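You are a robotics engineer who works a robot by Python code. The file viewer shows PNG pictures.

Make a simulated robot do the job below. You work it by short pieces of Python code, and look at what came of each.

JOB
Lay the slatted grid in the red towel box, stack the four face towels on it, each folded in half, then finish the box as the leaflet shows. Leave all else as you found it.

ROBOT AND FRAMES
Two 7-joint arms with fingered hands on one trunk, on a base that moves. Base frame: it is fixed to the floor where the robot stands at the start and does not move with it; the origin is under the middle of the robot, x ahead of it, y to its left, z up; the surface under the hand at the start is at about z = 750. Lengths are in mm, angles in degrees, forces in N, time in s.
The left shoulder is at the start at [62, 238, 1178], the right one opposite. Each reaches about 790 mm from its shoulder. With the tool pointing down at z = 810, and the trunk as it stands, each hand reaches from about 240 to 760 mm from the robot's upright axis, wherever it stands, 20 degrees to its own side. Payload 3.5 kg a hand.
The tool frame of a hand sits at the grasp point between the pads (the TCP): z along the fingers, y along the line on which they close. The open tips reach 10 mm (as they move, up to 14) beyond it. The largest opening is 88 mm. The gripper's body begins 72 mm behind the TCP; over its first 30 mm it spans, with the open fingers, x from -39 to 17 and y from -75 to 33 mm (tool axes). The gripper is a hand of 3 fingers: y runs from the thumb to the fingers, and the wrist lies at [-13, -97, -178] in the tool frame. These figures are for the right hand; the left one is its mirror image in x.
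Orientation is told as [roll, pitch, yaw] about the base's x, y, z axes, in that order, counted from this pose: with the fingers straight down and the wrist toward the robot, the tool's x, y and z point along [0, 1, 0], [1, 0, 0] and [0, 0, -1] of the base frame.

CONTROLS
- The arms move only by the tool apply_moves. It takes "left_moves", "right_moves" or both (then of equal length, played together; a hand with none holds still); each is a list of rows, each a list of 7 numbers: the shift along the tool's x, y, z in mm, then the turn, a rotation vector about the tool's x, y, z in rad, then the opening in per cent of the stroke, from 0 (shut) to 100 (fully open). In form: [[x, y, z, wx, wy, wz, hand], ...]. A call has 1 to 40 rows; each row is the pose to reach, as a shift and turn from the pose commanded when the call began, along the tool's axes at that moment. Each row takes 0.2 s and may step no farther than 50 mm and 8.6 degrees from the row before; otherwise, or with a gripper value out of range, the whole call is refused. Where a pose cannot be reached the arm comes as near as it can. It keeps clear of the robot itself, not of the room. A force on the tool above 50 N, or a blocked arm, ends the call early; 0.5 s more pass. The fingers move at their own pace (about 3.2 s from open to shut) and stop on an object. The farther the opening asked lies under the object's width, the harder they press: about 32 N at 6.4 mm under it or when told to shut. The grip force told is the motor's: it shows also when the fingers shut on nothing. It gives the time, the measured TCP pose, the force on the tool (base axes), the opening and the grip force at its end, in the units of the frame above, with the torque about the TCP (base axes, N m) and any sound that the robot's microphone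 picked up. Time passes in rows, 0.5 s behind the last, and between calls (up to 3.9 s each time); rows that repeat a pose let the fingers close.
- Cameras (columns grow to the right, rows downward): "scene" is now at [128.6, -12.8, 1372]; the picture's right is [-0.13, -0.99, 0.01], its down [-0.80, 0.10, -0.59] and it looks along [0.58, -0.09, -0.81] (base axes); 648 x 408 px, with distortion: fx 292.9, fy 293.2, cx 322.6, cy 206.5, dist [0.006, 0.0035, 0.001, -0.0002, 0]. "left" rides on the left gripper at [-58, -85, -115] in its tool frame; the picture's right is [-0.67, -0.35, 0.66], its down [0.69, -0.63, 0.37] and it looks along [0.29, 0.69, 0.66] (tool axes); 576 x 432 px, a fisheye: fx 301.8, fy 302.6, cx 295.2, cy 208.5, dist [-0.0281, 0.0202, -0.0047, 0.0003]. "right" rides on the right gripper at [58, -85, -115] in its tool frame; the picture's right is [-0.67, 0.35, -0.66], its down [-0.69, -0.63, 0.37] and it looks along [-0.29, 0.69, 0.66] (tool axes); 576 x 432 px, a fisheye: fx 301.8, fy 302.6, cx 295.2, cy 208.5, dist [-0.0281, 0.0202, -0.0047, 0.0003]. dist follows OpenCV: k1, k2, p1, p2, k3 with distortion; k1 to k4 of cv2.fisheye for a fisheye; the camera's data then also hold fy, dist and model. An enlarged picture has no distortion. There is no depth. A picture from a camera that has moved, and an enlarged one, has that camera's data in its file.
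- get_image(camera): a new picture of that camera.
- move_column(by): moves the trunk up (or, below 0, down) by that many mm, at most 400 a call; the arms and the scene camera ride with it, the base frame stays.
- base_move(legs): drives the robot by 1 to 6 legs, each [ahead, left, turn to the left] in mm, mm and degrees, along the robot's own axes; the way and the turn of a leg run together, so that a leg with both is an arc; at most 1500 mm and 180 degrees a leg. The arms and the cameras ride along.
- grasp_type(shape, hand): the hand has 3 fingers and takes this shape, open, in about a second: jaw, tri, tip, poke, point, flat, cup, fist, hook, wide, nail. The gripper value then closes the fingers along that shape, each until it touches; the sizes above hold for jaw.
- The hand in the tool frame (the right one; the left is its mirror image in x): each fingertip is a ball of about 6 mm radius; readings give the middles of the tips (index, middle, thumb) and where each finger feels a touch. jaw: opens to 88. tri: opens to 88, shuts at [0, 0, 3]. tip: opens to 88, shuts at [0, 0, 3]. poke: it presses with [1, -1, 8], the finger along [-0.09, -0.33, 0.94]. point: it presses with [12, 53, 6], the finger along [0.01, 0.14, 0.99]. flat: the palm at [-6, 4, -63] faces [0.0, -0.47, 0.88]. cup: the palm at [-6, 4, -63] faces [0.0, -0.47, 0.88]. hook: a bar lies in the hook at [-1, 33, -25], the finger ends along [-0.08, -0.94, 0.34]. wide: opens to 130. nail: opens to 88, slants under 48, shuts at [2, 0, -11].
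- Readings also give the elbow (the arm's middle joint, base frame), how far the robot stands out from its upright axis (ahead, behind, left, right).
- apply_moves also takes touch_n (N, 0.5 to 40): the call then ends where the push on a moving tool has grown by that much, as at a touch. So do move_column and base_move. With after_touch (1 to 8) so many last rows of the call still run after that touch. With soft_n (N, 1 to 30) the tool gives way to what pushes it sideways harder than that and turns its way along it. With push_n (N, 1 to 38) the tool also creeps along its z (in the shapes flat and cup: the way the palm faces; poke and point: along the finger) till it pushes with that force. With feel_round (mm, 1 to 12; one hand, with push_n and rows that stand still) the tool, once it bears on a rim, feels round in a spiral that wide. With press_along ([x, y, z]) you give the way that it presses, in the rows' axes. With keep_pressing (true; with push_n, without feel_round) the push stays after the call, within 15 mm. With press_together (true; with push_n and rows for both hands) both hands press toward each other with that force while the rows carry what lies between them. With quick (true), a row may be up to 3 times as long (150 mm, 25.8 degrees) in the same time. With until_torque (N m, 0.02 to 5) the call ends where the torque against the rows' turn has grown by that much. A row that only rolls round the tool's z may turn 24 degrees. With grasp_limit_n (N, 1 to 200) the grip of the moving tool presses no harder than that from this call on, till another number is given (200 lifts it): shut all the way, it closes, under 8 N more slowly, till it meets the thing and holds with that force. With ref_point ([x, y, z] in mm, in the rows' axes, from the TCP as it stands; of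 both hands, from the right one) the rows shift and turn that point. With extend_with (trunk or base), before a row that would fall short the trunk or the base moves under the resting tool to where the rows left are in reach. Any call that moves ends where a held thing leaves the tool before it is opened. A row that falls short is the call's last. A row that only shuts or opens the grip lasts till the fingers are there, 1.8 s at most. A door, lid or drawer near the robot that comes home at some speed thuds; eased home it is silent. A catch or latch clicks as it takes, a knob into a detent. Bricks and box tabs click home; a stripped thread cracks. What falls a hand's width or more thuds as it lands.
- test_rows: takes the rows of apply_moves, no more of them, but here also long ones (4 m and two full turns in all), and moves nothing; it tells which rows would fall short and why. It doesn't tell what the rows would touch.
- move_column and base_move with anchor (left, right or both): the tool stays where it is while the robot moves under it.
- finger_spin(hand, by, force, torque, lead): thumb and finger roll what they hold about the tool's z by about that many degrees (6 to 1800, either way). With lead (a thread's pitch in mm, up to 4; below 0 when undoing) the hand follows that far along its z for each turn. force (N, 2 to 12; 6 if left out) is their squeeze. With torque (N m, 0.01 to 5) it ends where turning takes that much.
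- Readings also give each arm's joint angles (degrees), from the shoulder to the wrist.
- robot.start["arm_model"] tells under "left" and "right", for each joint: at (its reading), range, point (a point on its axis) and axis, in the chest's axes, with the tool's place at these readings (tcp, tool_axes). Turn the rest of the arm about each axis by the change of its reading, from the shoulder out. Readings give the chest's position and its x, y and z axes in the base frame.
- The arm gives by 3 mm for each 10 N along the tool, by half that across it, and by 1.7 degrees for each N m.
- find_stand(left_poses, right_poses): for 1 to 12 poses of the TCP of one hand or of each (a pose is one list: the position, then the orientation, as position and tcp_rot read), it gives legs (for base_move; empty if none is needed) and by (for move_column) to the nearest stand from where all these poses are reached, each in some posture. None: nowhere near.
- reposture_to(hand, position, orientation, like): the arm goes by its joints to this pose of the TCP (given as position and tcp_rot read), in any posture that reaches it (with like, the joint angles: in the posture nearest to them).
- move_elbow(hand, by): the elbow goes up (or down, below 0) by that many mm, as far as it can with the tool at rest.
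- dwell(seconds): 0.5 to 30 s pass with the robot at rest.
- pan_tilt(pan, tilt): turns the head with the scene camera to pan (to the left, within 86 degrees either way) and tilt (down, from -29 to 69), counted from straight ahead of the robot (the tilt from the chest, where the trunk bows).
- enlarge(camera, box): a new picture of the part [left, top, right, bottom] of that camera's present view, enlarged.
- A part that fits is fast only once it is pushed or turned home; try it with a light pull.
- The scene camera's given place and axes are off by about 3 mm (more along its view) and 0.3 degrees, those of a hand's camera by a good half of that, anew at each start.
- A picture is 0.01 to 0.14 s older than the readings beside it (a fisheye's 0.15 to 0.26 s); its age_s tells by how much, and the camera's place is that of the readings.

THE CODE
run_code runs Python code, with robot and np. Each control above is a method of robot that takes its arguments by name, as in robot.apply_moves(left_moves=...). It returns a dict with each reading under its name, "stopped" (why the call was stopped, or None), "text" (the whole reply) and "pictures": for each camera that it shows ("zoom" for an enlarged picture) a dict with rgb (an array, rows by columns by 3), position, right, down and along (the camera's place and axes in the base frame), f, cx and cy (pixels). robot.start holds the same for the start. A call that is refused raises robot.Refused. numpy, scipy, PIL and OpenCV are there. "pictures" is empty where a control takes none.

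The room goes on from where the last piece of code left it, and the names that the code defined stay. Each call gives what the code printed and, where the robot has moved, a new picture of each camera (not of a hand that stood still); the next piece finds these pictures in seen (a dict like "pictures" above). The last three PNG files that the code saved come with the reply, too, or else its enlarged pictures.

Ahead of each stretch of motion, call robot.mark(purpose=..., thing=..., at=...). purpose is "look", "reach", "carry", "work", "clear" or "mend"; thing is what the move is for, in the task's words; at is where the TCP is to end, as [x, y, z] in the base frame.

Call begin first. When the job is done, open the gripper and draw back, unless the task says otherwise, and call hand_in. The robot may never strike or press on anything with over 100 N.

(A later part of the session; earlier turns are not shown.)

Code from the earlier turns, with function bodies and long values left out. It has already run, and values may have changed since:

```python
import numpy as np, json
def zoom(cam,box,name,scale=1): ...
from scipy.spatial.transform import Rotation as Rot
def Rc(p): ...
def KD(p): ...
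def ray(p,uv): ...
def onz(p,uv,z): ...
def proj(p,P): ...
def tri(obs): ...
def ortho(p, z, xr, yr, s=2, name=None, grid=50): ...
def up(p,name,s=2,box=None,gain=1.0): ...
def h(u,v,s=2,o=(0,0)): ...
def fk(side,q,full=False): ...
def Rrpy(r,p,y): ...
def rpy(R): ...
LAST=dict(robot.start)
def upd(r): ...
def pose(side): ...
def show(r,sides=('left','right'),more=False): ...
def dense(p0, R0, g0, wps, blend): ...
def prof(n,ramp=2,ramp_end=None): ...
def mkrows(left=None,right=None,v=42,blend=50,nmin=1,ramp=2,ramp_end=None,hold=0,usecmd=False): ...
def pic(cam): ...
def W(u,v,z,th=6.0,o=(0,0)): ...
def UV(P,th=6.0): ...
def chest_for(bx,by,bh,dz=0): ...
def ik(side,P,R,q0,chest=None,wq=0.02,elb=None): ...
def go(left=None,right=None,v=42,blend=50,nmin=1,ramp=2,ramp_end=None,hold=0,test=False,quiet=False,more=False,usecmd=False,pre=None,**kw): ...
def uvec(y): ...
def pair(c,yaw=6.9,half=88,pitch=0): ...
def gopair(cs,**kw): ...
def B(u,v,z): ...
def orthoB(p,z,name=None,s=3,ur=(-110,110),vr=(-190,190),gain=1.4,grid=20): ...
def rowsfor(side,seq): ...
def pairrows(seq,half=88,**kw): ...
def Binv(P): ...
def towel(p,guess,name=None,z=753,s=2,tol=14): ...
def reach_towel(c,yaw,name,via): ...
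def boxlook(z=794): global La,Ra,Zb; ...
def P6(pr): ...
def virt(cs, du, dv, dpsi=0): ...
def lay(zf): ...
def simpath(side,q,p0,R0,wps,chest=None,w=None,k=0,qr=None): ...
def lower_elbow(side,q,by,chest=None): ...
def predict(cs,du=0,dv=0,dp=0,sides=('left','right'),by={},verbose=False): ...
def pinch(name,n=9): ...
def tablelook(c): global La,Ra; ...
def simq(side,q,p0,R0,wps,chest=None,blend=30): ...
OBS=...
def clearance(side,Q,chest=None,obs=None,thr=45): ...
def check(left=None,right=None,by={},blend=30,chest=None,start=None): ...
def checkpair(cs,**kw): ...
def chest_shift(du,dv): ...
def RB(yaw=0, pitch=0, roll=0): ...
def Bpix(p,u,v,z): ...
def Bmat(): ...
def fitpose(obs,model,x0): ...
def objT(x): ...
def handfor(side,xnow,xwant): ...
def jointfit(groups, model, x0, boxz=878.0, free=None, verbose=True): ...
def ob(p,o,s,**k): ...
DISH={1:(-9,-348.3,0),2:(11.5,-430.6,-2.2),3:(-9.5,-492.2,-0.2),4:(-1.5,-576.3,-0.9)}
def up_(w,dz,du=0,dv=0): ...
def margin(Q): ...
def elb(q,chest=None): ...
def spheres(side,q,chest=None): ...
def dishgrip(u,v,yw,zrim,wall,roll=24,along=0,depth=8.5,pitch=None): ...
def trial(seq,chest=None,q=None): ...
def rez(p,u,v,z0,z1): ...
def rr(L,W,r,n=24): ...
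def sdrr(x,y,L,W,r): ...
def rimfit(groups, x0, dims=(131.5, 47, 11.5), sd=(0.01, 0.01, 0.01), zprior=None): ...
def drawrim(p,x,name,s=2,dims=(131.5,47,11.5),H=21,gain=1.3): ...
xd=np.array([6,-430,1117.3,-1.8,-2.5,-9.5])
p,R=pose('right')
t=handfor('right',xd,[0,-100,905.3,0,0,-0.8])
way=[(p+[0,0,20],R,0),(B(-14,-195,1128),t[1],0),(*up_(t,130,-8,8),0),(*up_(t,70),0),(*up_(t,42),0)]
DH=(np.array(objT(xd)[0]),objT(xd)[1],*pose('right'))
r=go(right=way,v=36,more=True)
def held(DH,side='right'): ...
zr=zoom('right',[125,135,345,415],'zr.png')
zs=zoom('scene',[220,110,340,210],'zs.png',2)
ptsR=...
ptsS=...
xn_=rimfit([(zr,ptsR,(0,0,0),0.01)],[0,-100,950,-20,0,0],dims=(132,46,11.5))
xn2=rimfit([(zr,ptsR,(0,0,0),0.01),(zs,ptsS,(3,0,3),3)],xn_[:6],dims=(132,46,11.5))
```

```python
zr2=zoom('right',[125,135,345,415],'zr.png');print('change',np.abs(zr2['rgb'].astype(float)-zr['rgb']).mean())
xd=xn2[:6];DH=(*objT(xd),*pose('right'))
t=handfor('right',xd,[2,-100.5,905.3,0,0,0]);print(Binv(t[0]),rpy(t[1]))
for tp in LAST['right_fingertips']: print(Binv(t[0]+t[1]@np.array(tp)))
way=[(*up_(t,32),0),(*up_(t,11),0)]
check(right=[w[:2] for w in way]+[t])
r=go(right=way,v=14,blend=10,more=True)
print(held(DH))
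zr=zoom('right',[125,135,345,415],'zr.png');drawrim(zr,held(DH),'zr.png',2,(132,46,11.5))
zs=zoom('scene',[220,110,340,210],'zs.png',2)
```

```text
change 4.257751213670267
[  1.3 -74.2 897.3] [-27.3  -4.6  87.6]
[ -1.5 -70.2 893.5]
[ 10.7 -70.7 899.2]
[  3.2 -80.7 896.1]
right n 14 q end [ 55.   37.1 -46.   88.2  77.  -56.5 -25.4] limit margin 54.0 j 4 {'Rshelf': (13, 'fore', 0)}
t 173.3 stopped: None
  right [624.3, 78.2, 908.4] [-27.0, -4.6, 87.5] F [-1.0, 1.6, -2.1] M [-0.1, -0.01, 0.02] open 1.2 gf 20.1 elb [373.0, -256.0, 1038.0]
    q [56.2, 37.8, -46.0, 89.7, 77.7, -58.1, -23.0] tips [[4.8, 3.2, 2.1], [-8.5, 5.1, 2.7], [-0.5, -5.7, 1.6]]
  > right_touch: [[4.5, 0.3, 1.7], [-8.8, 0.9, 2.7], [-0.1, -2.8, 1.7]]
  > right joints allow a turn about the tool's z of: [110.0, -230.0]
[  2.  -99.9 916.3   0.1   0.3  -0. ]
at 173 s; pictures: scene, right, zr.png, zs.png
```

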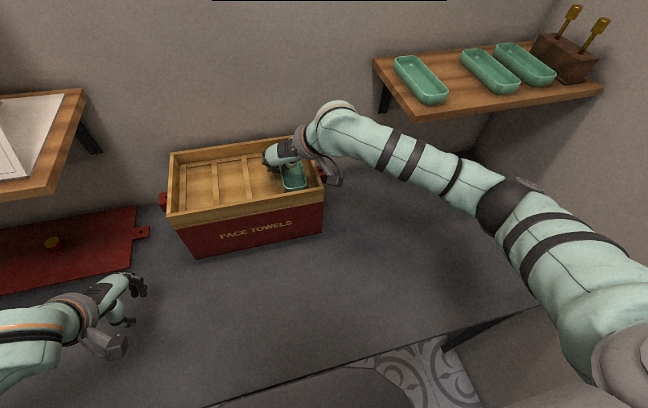

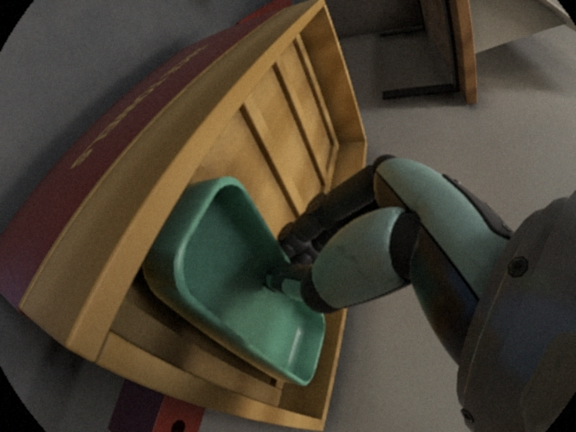

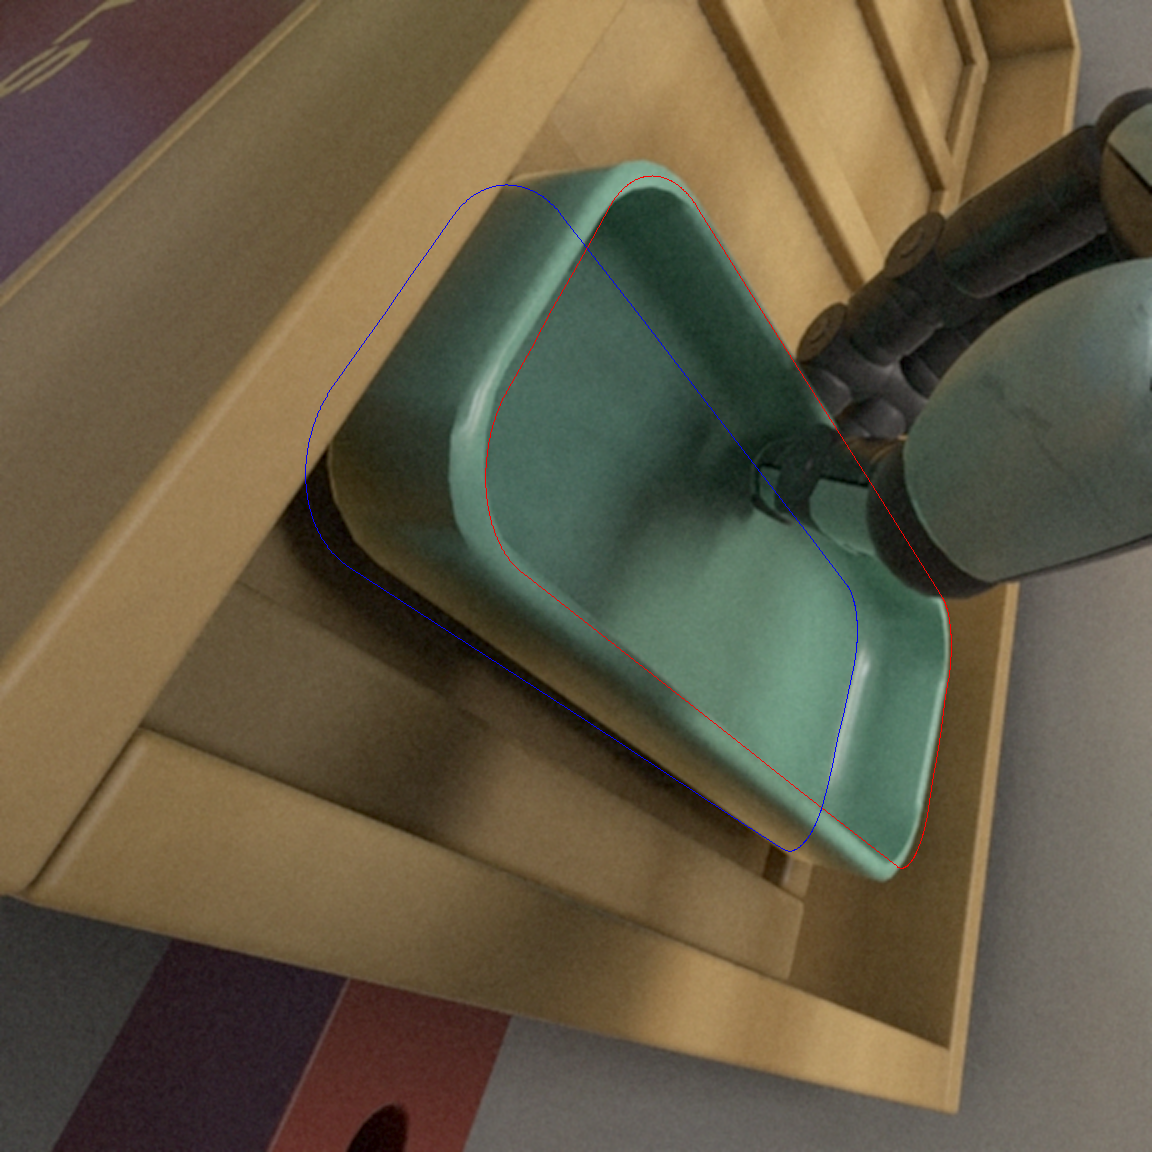

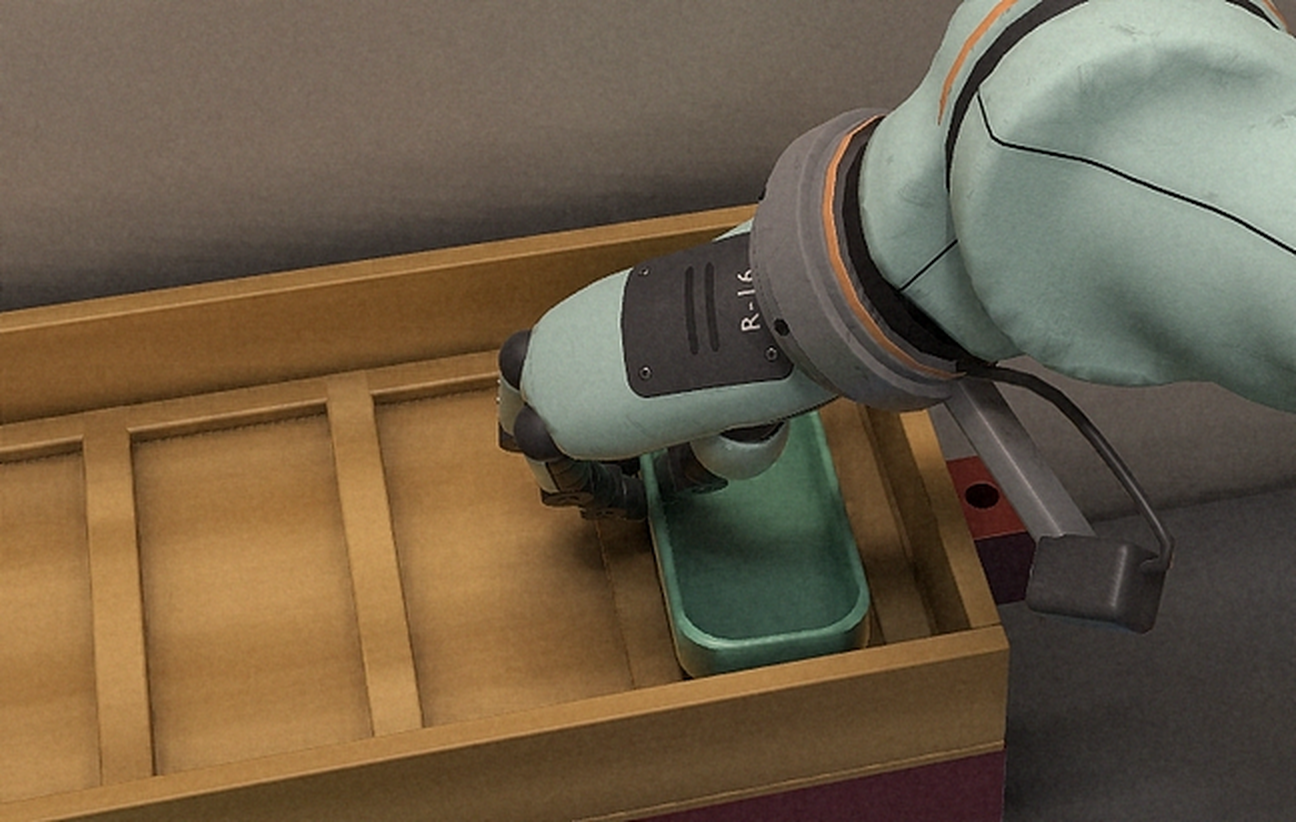

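```python
ptsR=[h(*v,2) for v in [(640,173),(680,187),(730,258),(780,338),(820,405),(944,620),(944,700),(930,780),(912,840),(886,871),(850,845),(760,775),(660,697),(560,612),(495,555),(468,490),(472,410),(500,352),(550,275),(600,200)]]
ptsS=[h(*v,2) for v in [(645,465),(660,535),(676,605),(695,634),(735,644),(790,637),(835,629),(858,612),(861,590),(840,505),(815,420)]]
xn_=rimfit([(zr,ptsR,(0,0,0),0.01)],held(DH),dims=(132,46,11.5))
xn2=rimfit([(zr,ptsR,(0,0,0),0.01),(zs,ptsS,(5,-1,0),2)],xn_[:6],dims=(132,46,11.5))
orthoB(seen['right'],886.5,'o1.png',s=4,ur=(-100,100),vr=(-170,60),grid=10)
orthoB(zs,886.5,'o2.png',s=4,ur=(-100,100),vr=(-170,60),grid=10)
```

```text
pose [1.32, -100.47, 915.29, 2.31, -0.24, -1.39] sd [0.45, 0.26, 0.34, 0.36, 0.19, 0.24] dims [132.0, 46.0, 11.5] offs [-0.0, 0.0, 0.0] rms 0.48
pose [1.22, -100.5, 915.36, 2.21, -0.21, -1.37] sd [0.41, 0.24, 0.3, 0.33, 0.16, 0.2] dims [132.0, 46.0, 11.5] offs [-0.0, 0.0, 0.0, 6.5, -2.8, -1.7] rms 0.46
at 173 s; pictures: o1.png, o2.png
```

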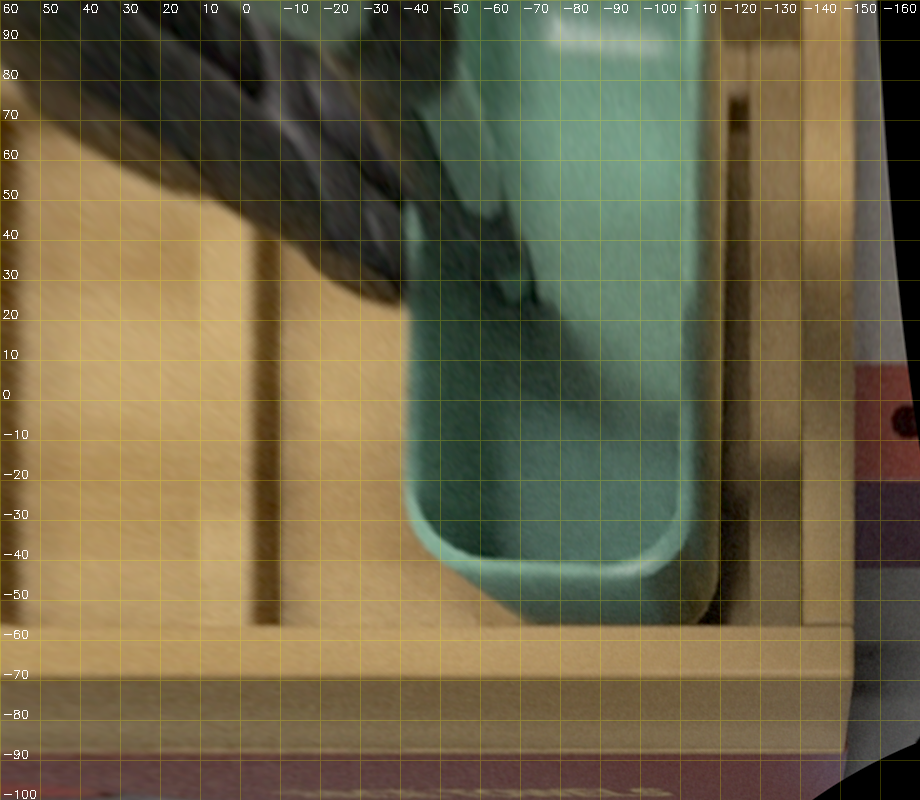

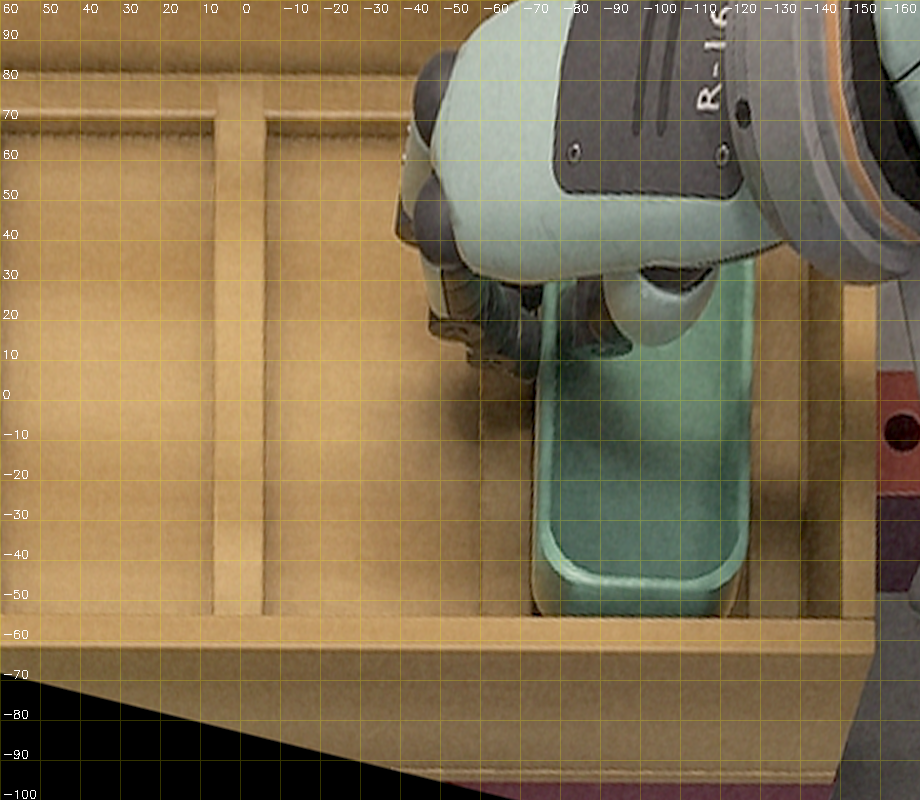

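```python
xd=xn2[:6];DH=(*objT(xd),*pose('right'))
t=handfor('right',xd,[2,-101,903,0.5,0,0]);print(Binv(t[0]),rpy(t[1]))
r=go(right=[(*up_(t,8),0),(*t,0)],v=4,blend=2,ramp=1,touch_n=5,more=True)
print(held(DH))
zr=zoom('right',[125,135,345,415],'zr.png');drawrim(zr,held(DH),'zr.png',2,(132,46,11.5))
zs=zoom('scene',[220,110,340,210],'zs.png',2)
```

```text
[  1.3 -74.3 895.2] [-27.   -2.9  88.9]
t 174.9 stopped: stopped in row 5 (right hand): the force on the tool changed by as much as was asked; the commanded pose now lies on the row's line, as far along as the tool got
  right [624.3, 76.7, 904.4] [-27.0, -3.3, 88.9] F [0.6, 0.6, -2.1] M [0.08, 0.09, 0.26] open 1.4 gf 20.0 elb [375.0, -255.0, 1040.0]
    q [56.7, 37.8, -46.6, 88.9, 79.0, -58.7, -25.0] tips [[2.9, 2.6, 2.2], [-7.5, 4.6, 3.2], [0.2, -7.5, 3.3]]
  > right_touch: [[3.0, 0.3, 2.4], [-7.2, 1.5, 2.8], [-0.1, -3.4, 1.7]]
  > right joints allow a turn about the tool's z of: [110.0, -220.0]
  > stopped in row 5 (right hand): the force on the tool changed by as much as was asked; the commanded pose now lies on the row's line, as far along as the tool got
[   1.7 -101.8  912.     0.9   -0.     0. ]
at 175 s; pictures: scene, right, zr.png, zs.png
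```

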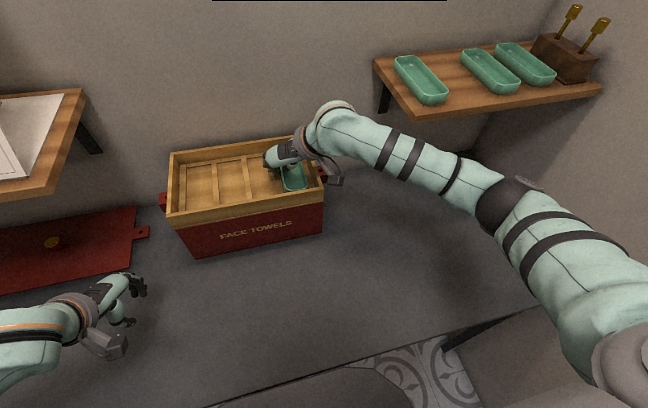

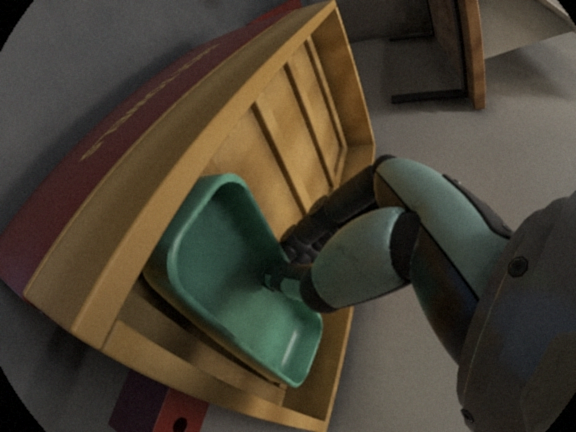

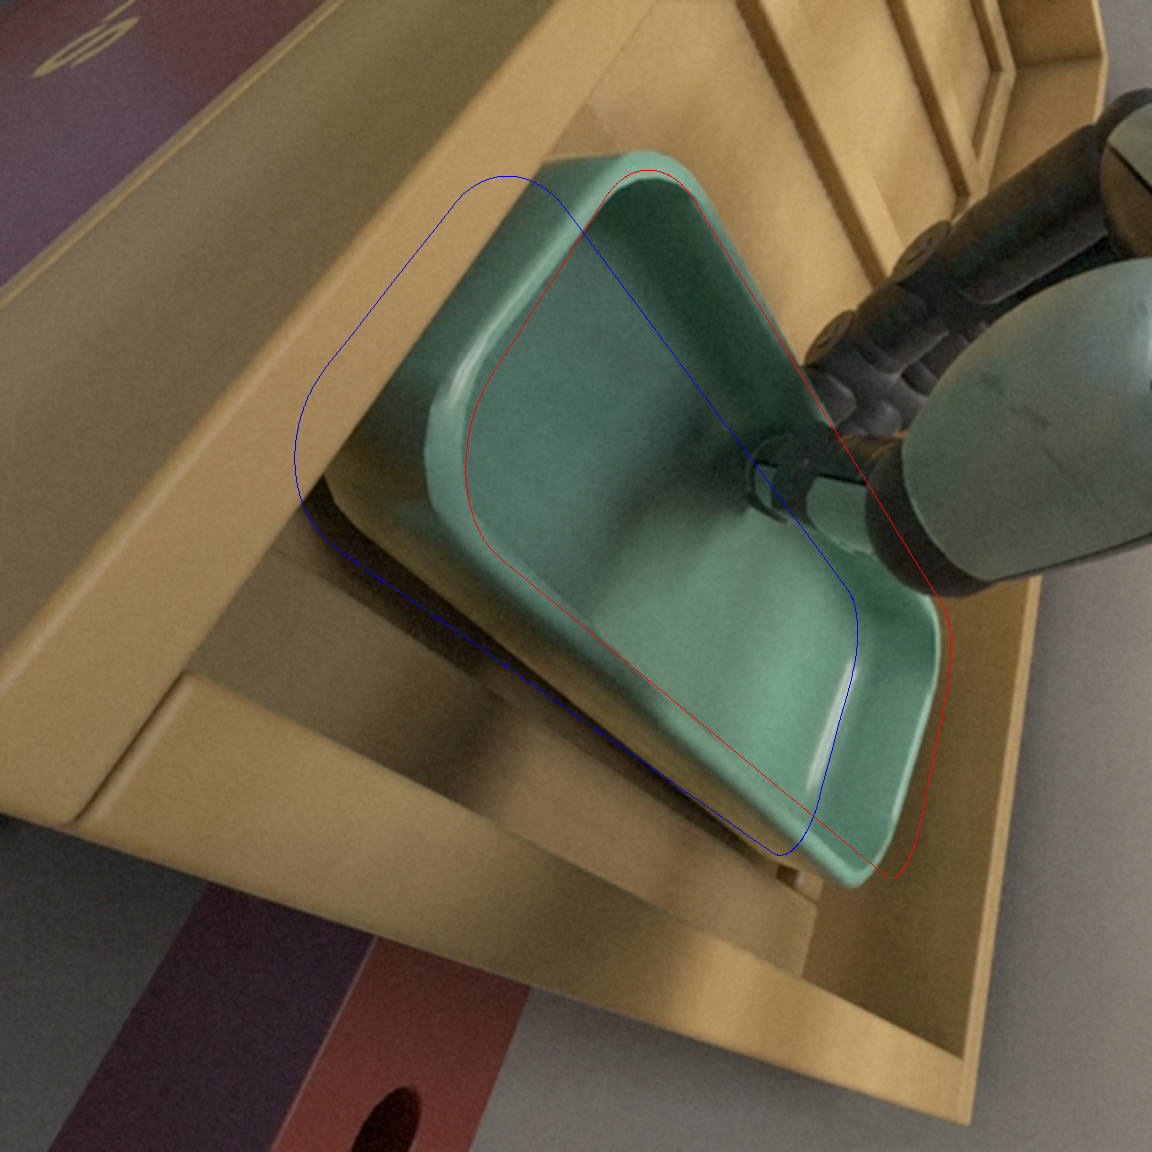

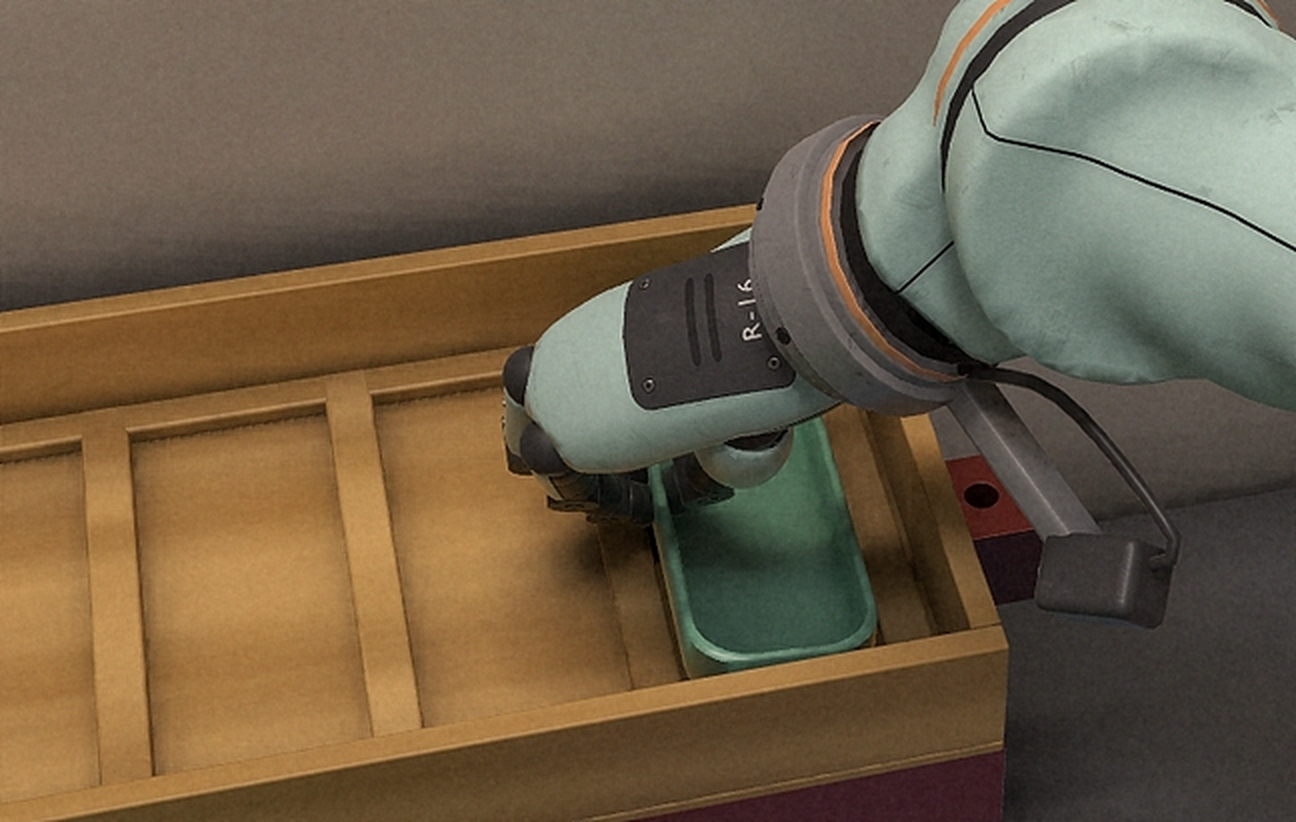

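```python
ptsR=[h(*v,2) for v in [(645,165),(685,183),(732,258),(780,338),(820,405),(934,615),(936,680),(915,760),(890,838),(856,878),(820,850),(740,780),(650,697),(550,605),(470,530),(444,465),(456,390),(490,338),(545,270),(600,195)]]
ptsS=[h(*v,2) for v in [(657,480),(672,555),(686,620),(705,649),(745,661),(795,654),(845,644),(866,625),(868,600),(847,515),(822,425)]]
xn2=rimfit([(zr,ptsR,(0,0,0),0.01),(zs,ptsS,(6,-2.5,-1),2)],held(DH),dims=(132,46,11.5))
orthoB(seen['right'],886.5,'o1.png',s=4,ur=(-100,100),vr=(-170,60),grid=10)
zq=zoom('scene',[272,150,316,200],'zs.png',2)
```

```text
pose [1.61, -101.92, 909.27, 5.11, 0.67, -1.69] sd [0.39, 0.25, 0.31, 0.34, 0.17, 0.19] dims [132.0, 46.0, 11.5] offs [-0.0, -0.0, 0.0, 8.7, -1.9, -2.2] rms 0.42
at 175 s; pictures: o1.png, zs.png
```

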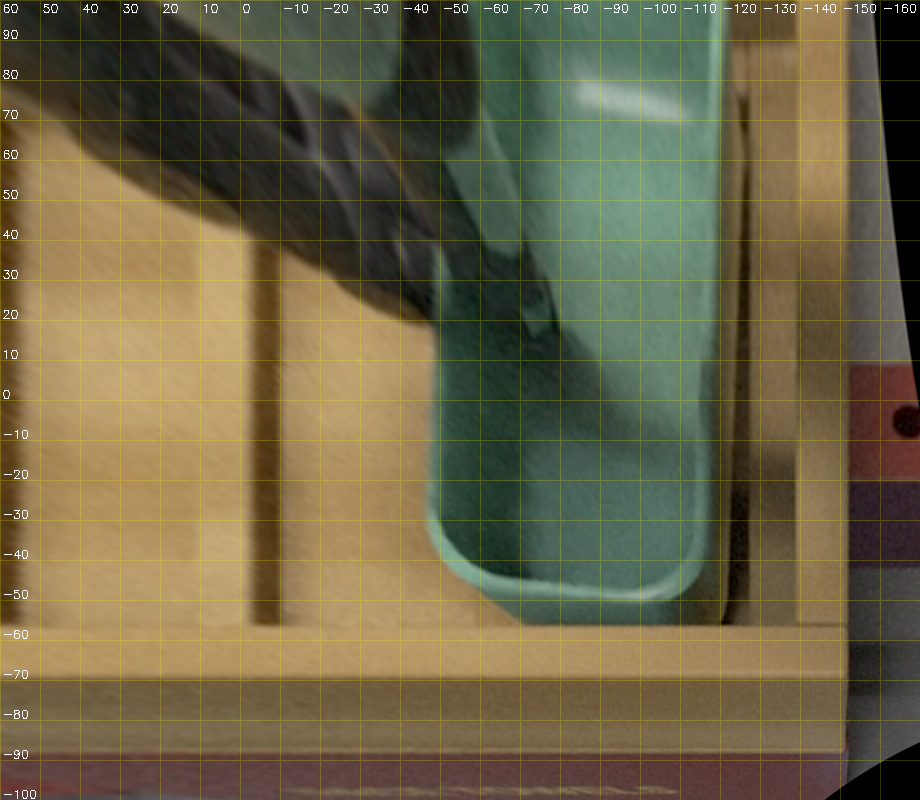

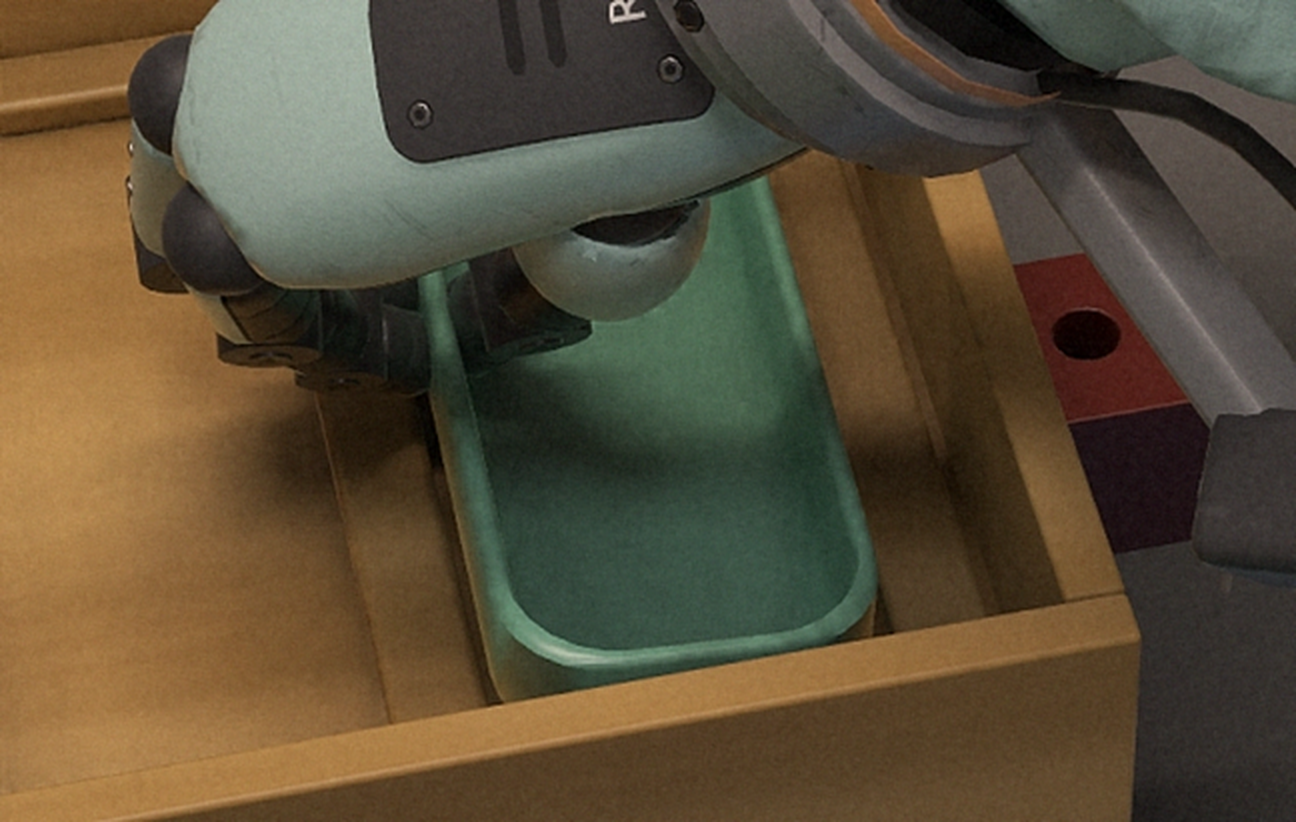

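```python
p,R=pose('right')
Rn=Rot.from_euler('z',1.0,degrees=True).as_matrix()@R
rows=rowsfor('right',[(p+[0,0.2,-2],Rn,0),(p+[0,0.4,-4],Rn,0),(p+[0,0.4,-5.3],Rn,0)])
r=upd(robot.apply_moves(right_moves=rows));show(r,['right'],True)
zq=zoom('scene',[272,150,316,200],'zs.png',2)
```

```text
t 175.6 stopped: None
  right [624.0, 78.1, 900.6] [-26.9, -2.9, 89.9] F [1.4, 0.7, 2.1] M [-0.2, 0.06, 0.36] open 1.2 gf 20.1 elb [375.0, -253.0, 1039.0]
    q [56.8, 37.4, -46.9, 87.9, 80.1, -58.7, -26.9] tips [[2.9, 2.6, 2.2], [-7.5, 4.6, 3.2], [0.2, -7.5, 3.3]]
  > right_touch: [[4.1, 0.4, 2.0], [-6.7, 0.7, 2.6], [-0.1, -3.1, 2.3]]
  > right joints allow a turn about the tool's z of: [110.0, -220.0]
at 176 s; pictures: scene, right, zs.png
```

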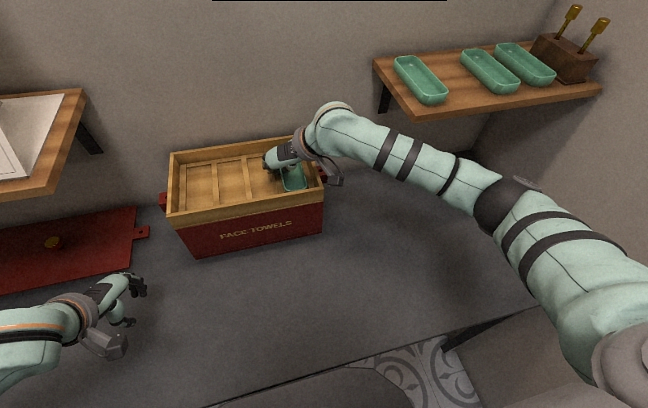

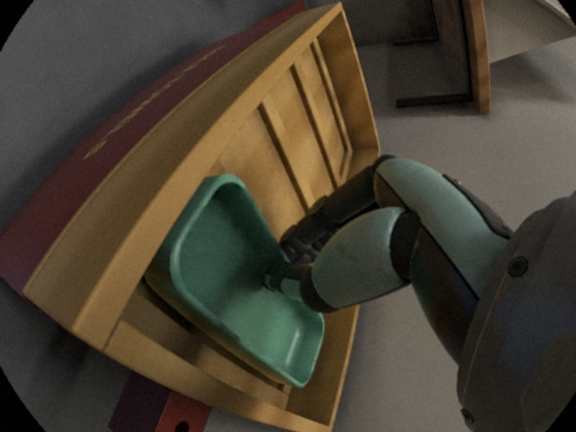

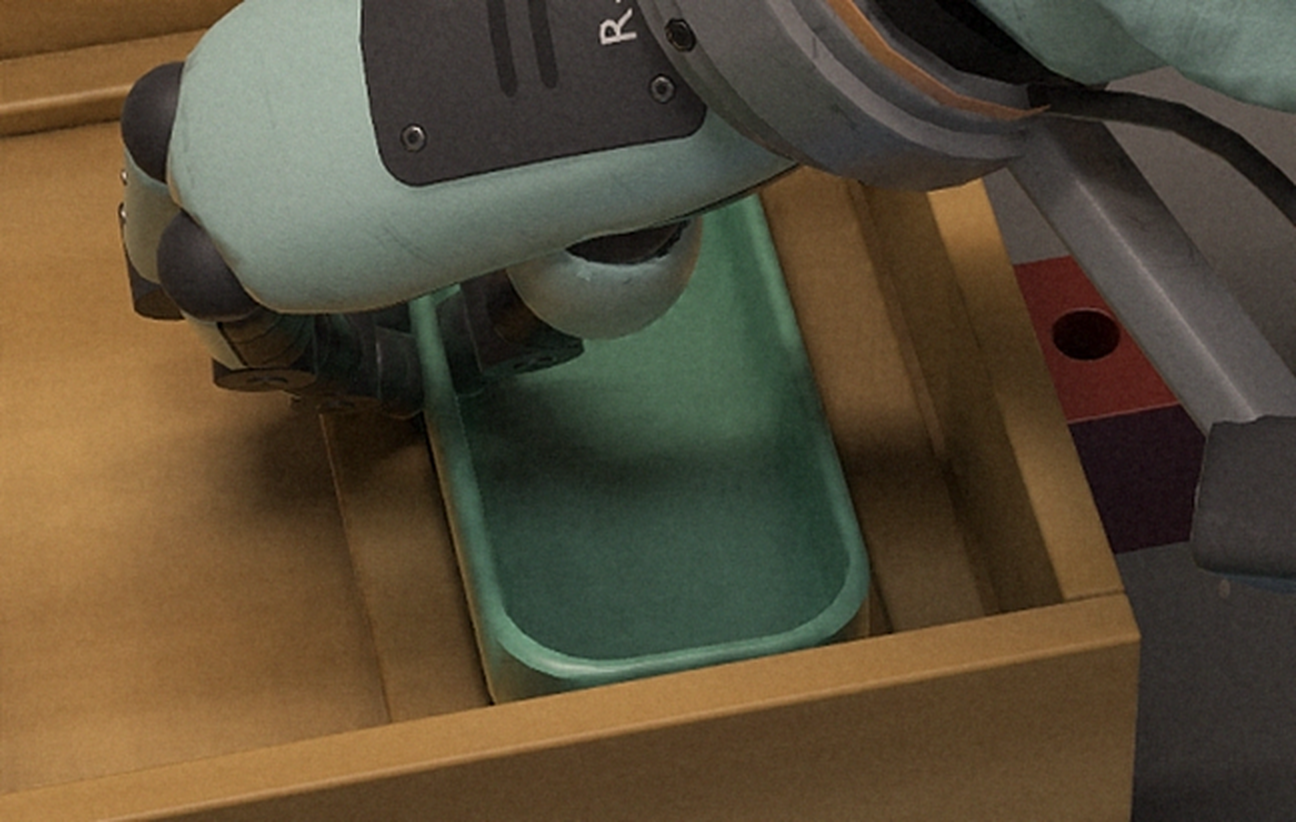

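```python
zr=zoom('right',[125,135,345,415],'zr.png');up(zr,'zr.png',2,gain=1.5)
up(zq,'zs.png',4,box=[170,150,470,411],gain=1.6)
```

```text
at 176 s; pictures: zr.png, zs.png
```

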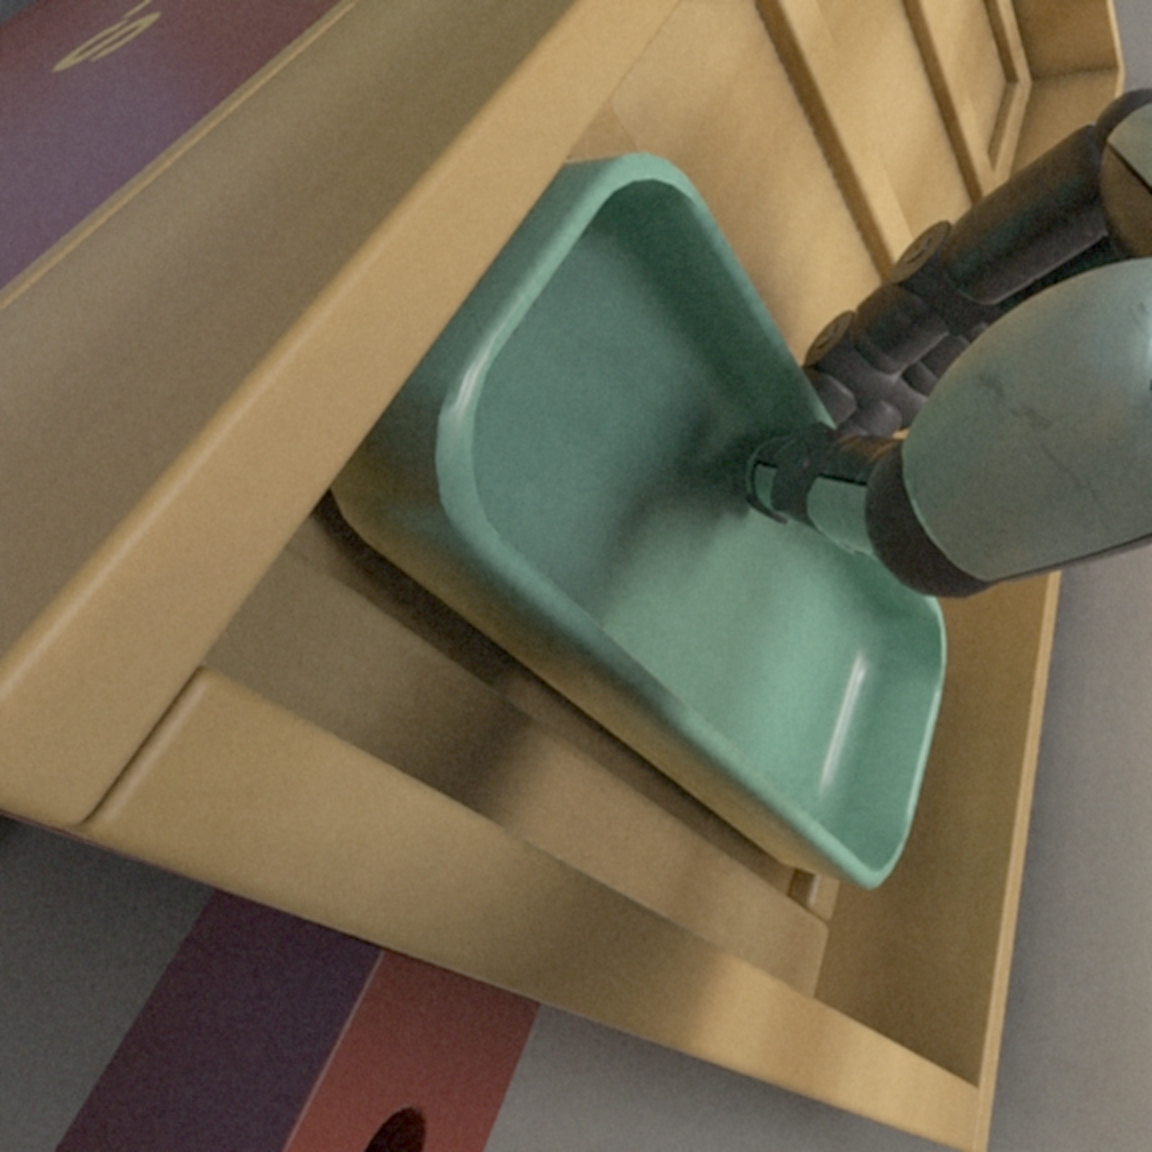

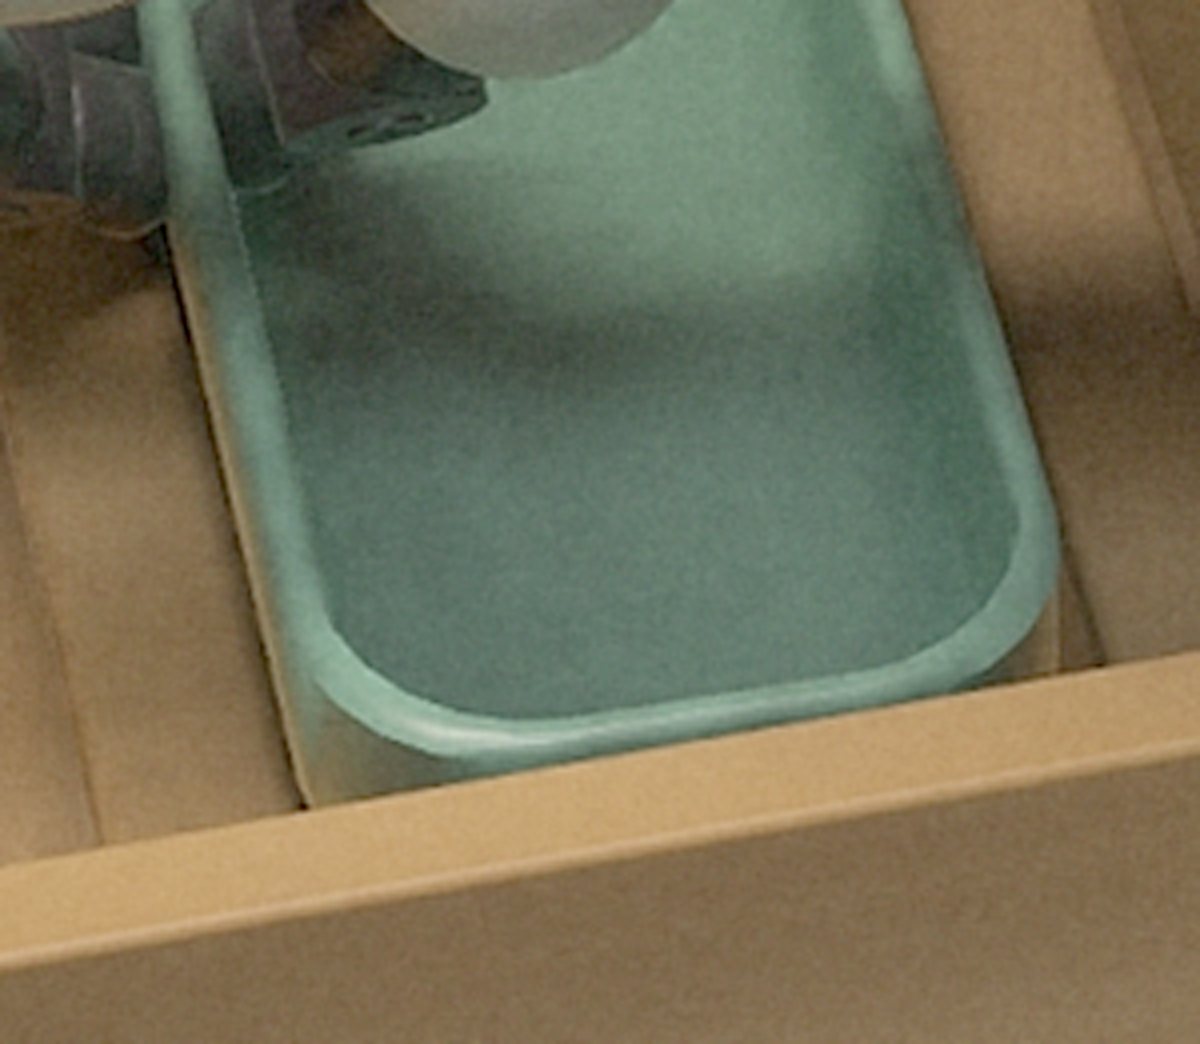

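```python
ptsR=[h(*v,2) for v in [(645,167),(683,185),(732,258),(780,338),(820,407),(938,620),(940,680),(922,760),(900,840),(872,878),(830,848),(750,778),(660,700),(560,615),(482,540),(455,470),(465,395),(498,338),(548,270),(602,195)]]
x=rimfit([(zr,ptsR,(0,0,0),0.01)],held(DH),dims=(132,46,11.5))
# dishes 3, 4 and 1 from the scene, with the offset found at dish 2
zs=zoom('scene',[445,25,570,110],'z.png');up(zs,'z.png',2,gain=1.3)
orthoB(zs,1101.5,'o2.png',s=5,ur=(-100,85),vr=(-650,-450),grid=10)
```

```text
pose [1.71, -100.69, 907.08, 2.85, 0.6, -0.05] sd [0.43, 0.26, 0.36, 0.36, 0.19, 0.26] dims [132.0, 46.0, 11.5] offs [-0.0, 0.0, 0.0] rms 0.25
at 176 s; pictures: z.png, o2.png
```

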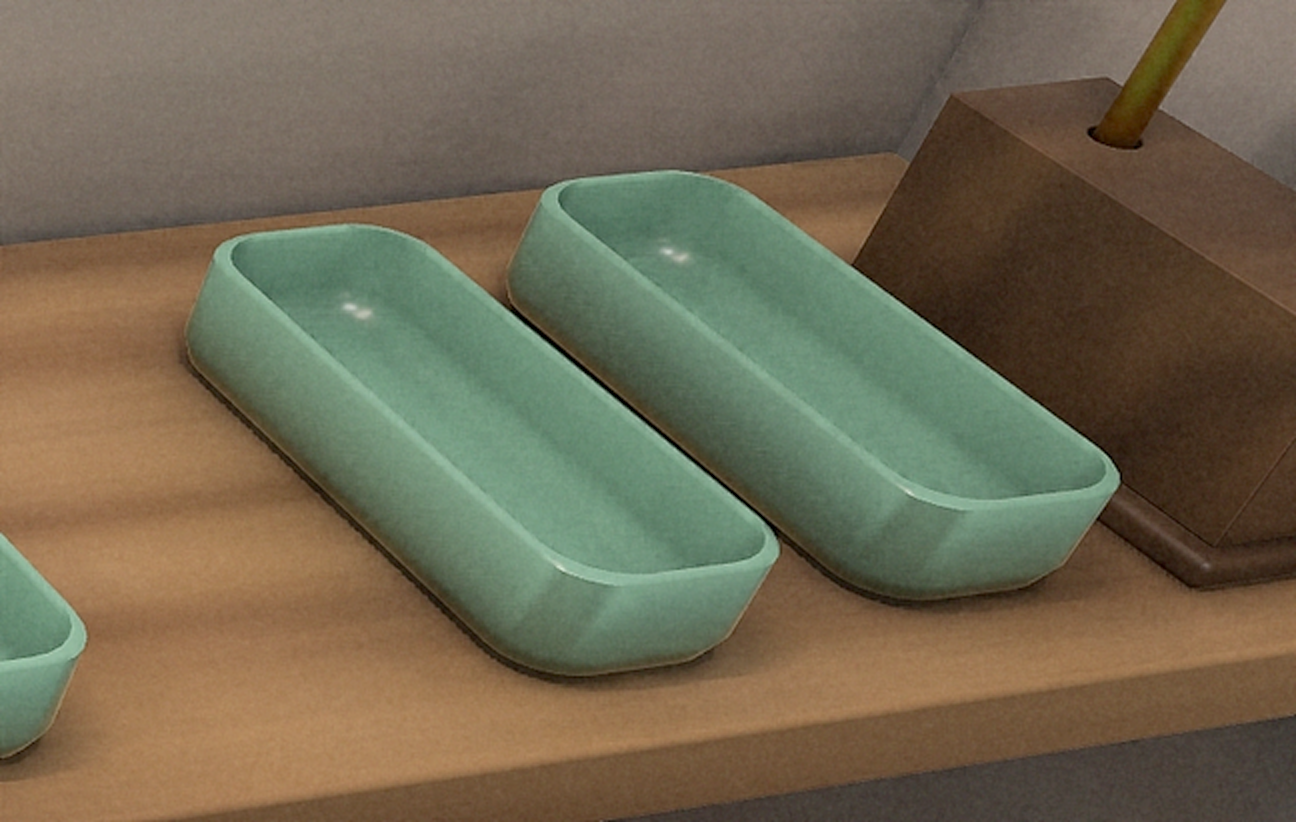

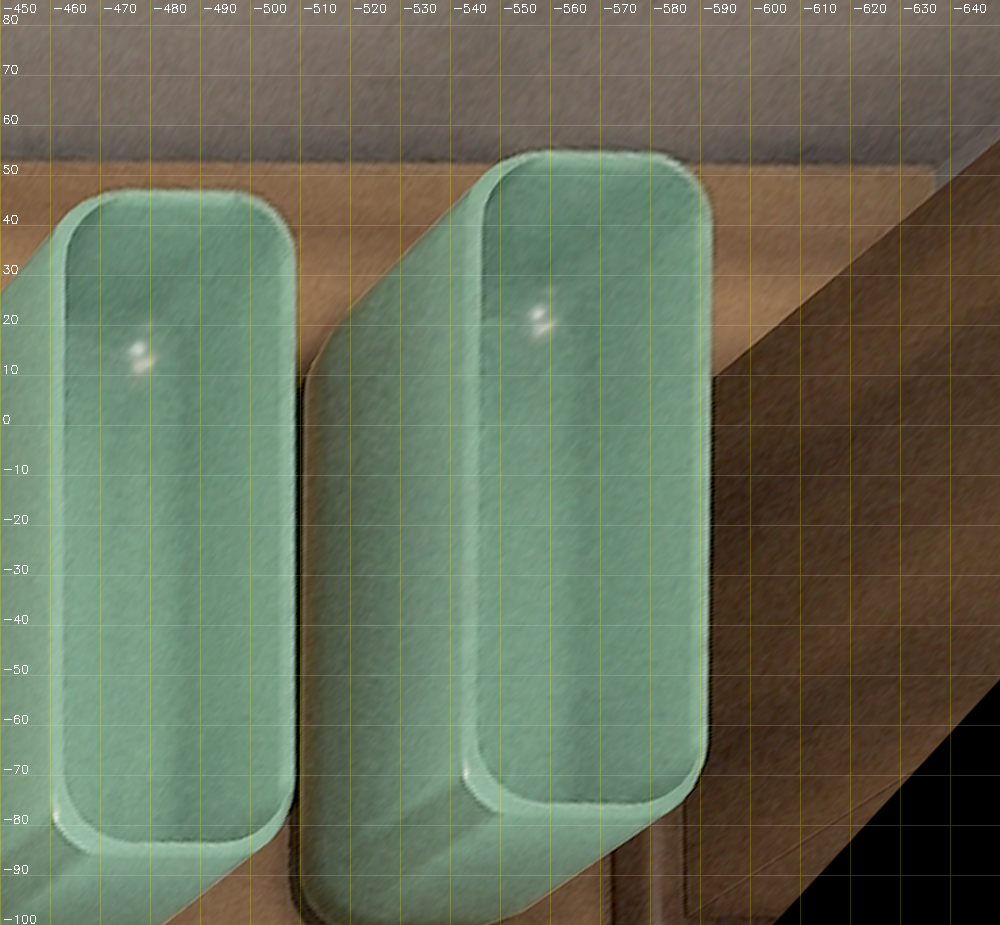

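```python
DISH[3]=(-10.5,-488.5,0)
p,R=pose('right')
g=dishgrip(*DISH[3],1104.5,1,27,0);print(Binv(g[0]),rpy(g[1]))
way=[(p+[0,0,60],R,22),(B(-14,-165,1075),g[1],22),(B(-12,-250,1140),g[1],22),(*up_(g,44,0,60),22),(*up_(g,28),22)]
o=check(right=[w[:2] for w in way]+[g])
t=dishgrip(2,-33.5,0,905.3,1,27,0)
w2=[up_(g,36),(B(-12,-230,1135),t[1]),up_(t,130),up_(t,40),t]
check(right=w2,start={'right':(o['right'],*g)})
go(right=way,test=True,pre={'right':[22,22,22]})
```

```text
[ -11.2 -466.5 1097.4] [-27.1   4.5  94.3]
right n 56 q end [  62.8   73.9  -27.8   59.8  141.4 -104.2  -64.6] limit margin 22.0 j 5 {'Rshelf': (25, 'fore', 5)}
right n 64 q end [ 66.   28.8 -54.7  79.4  79.1 -62.8 -24.3] limit margin 21.0 j 5 {'Rshelf': (43, 'fore', 57)}
18 rows: every row is in reach
right fingertips at the last pose, as now bent (base frame): [[654.0, -312.0, 1120.0], [663.0, -310.0, 1124.0], [657.0, -321.0, 1123.0]]
at 176 s; pictures: scene
```

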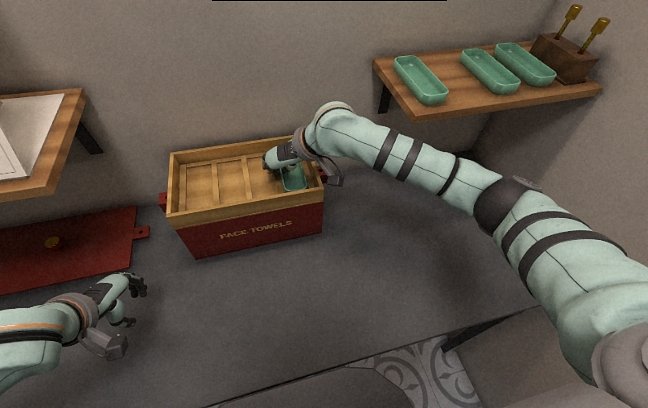

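```python
robot.mark(purpose='clear',thing='first green dish',at=(p+[0,0,55]).round().tolist())
r=go(right=[(p+[0,0,55],R,22)],pre={'right':[22,22,22]},v=25,ramp_end=1)
robot.mark(purpose='reach',thing='second green dish',at=g[0].round().tolist())
r=go(right=way[1:],v=40,more=True)
pr=pic('right');orthoB(pr,1103.5,'o1.png',s=5,ur=(-95,85),vr=(-580,-400),grid=10)
zs=zoom('scene',[220,110,340,210],'zs.png',2)
```

```text
t 178.3 stopped: None
  right [623.8, 77.8, 954.8] [-26.9, -2.9, 89.8] F [-1.7, 0.0, -3.5] M [0.07, -0.19, -0.02] open 20.6 gf 0.0 elb [387.0, -259.0, 1068.0]
  > right joints allow a turn about the tool's z of: [130.0, -220.0]
t 182.0 stopped: None
  right [657.3, -313.8, 1125.3] [-27.3, 4.2, 94.3] F [0.9, 1.4, -1.8] M [-0.19, 0.19, 0.08] open 20.6 gf 0.0 elb [324.0, -385.0, 1192.0]
    q [67.0, 74.7, -28.4, 59.1, 143.1, -107.8, -61.0] tips [[5.8, 16.2, 3.6], [-8.8, 15.0, 3.0], [0.2, -16.6, 2.4]]
  > right joints allow a turn about the tool's z of: [70.0, -170.0]
at 182 s; pictures: scene, right, o1.png, zs.png
```

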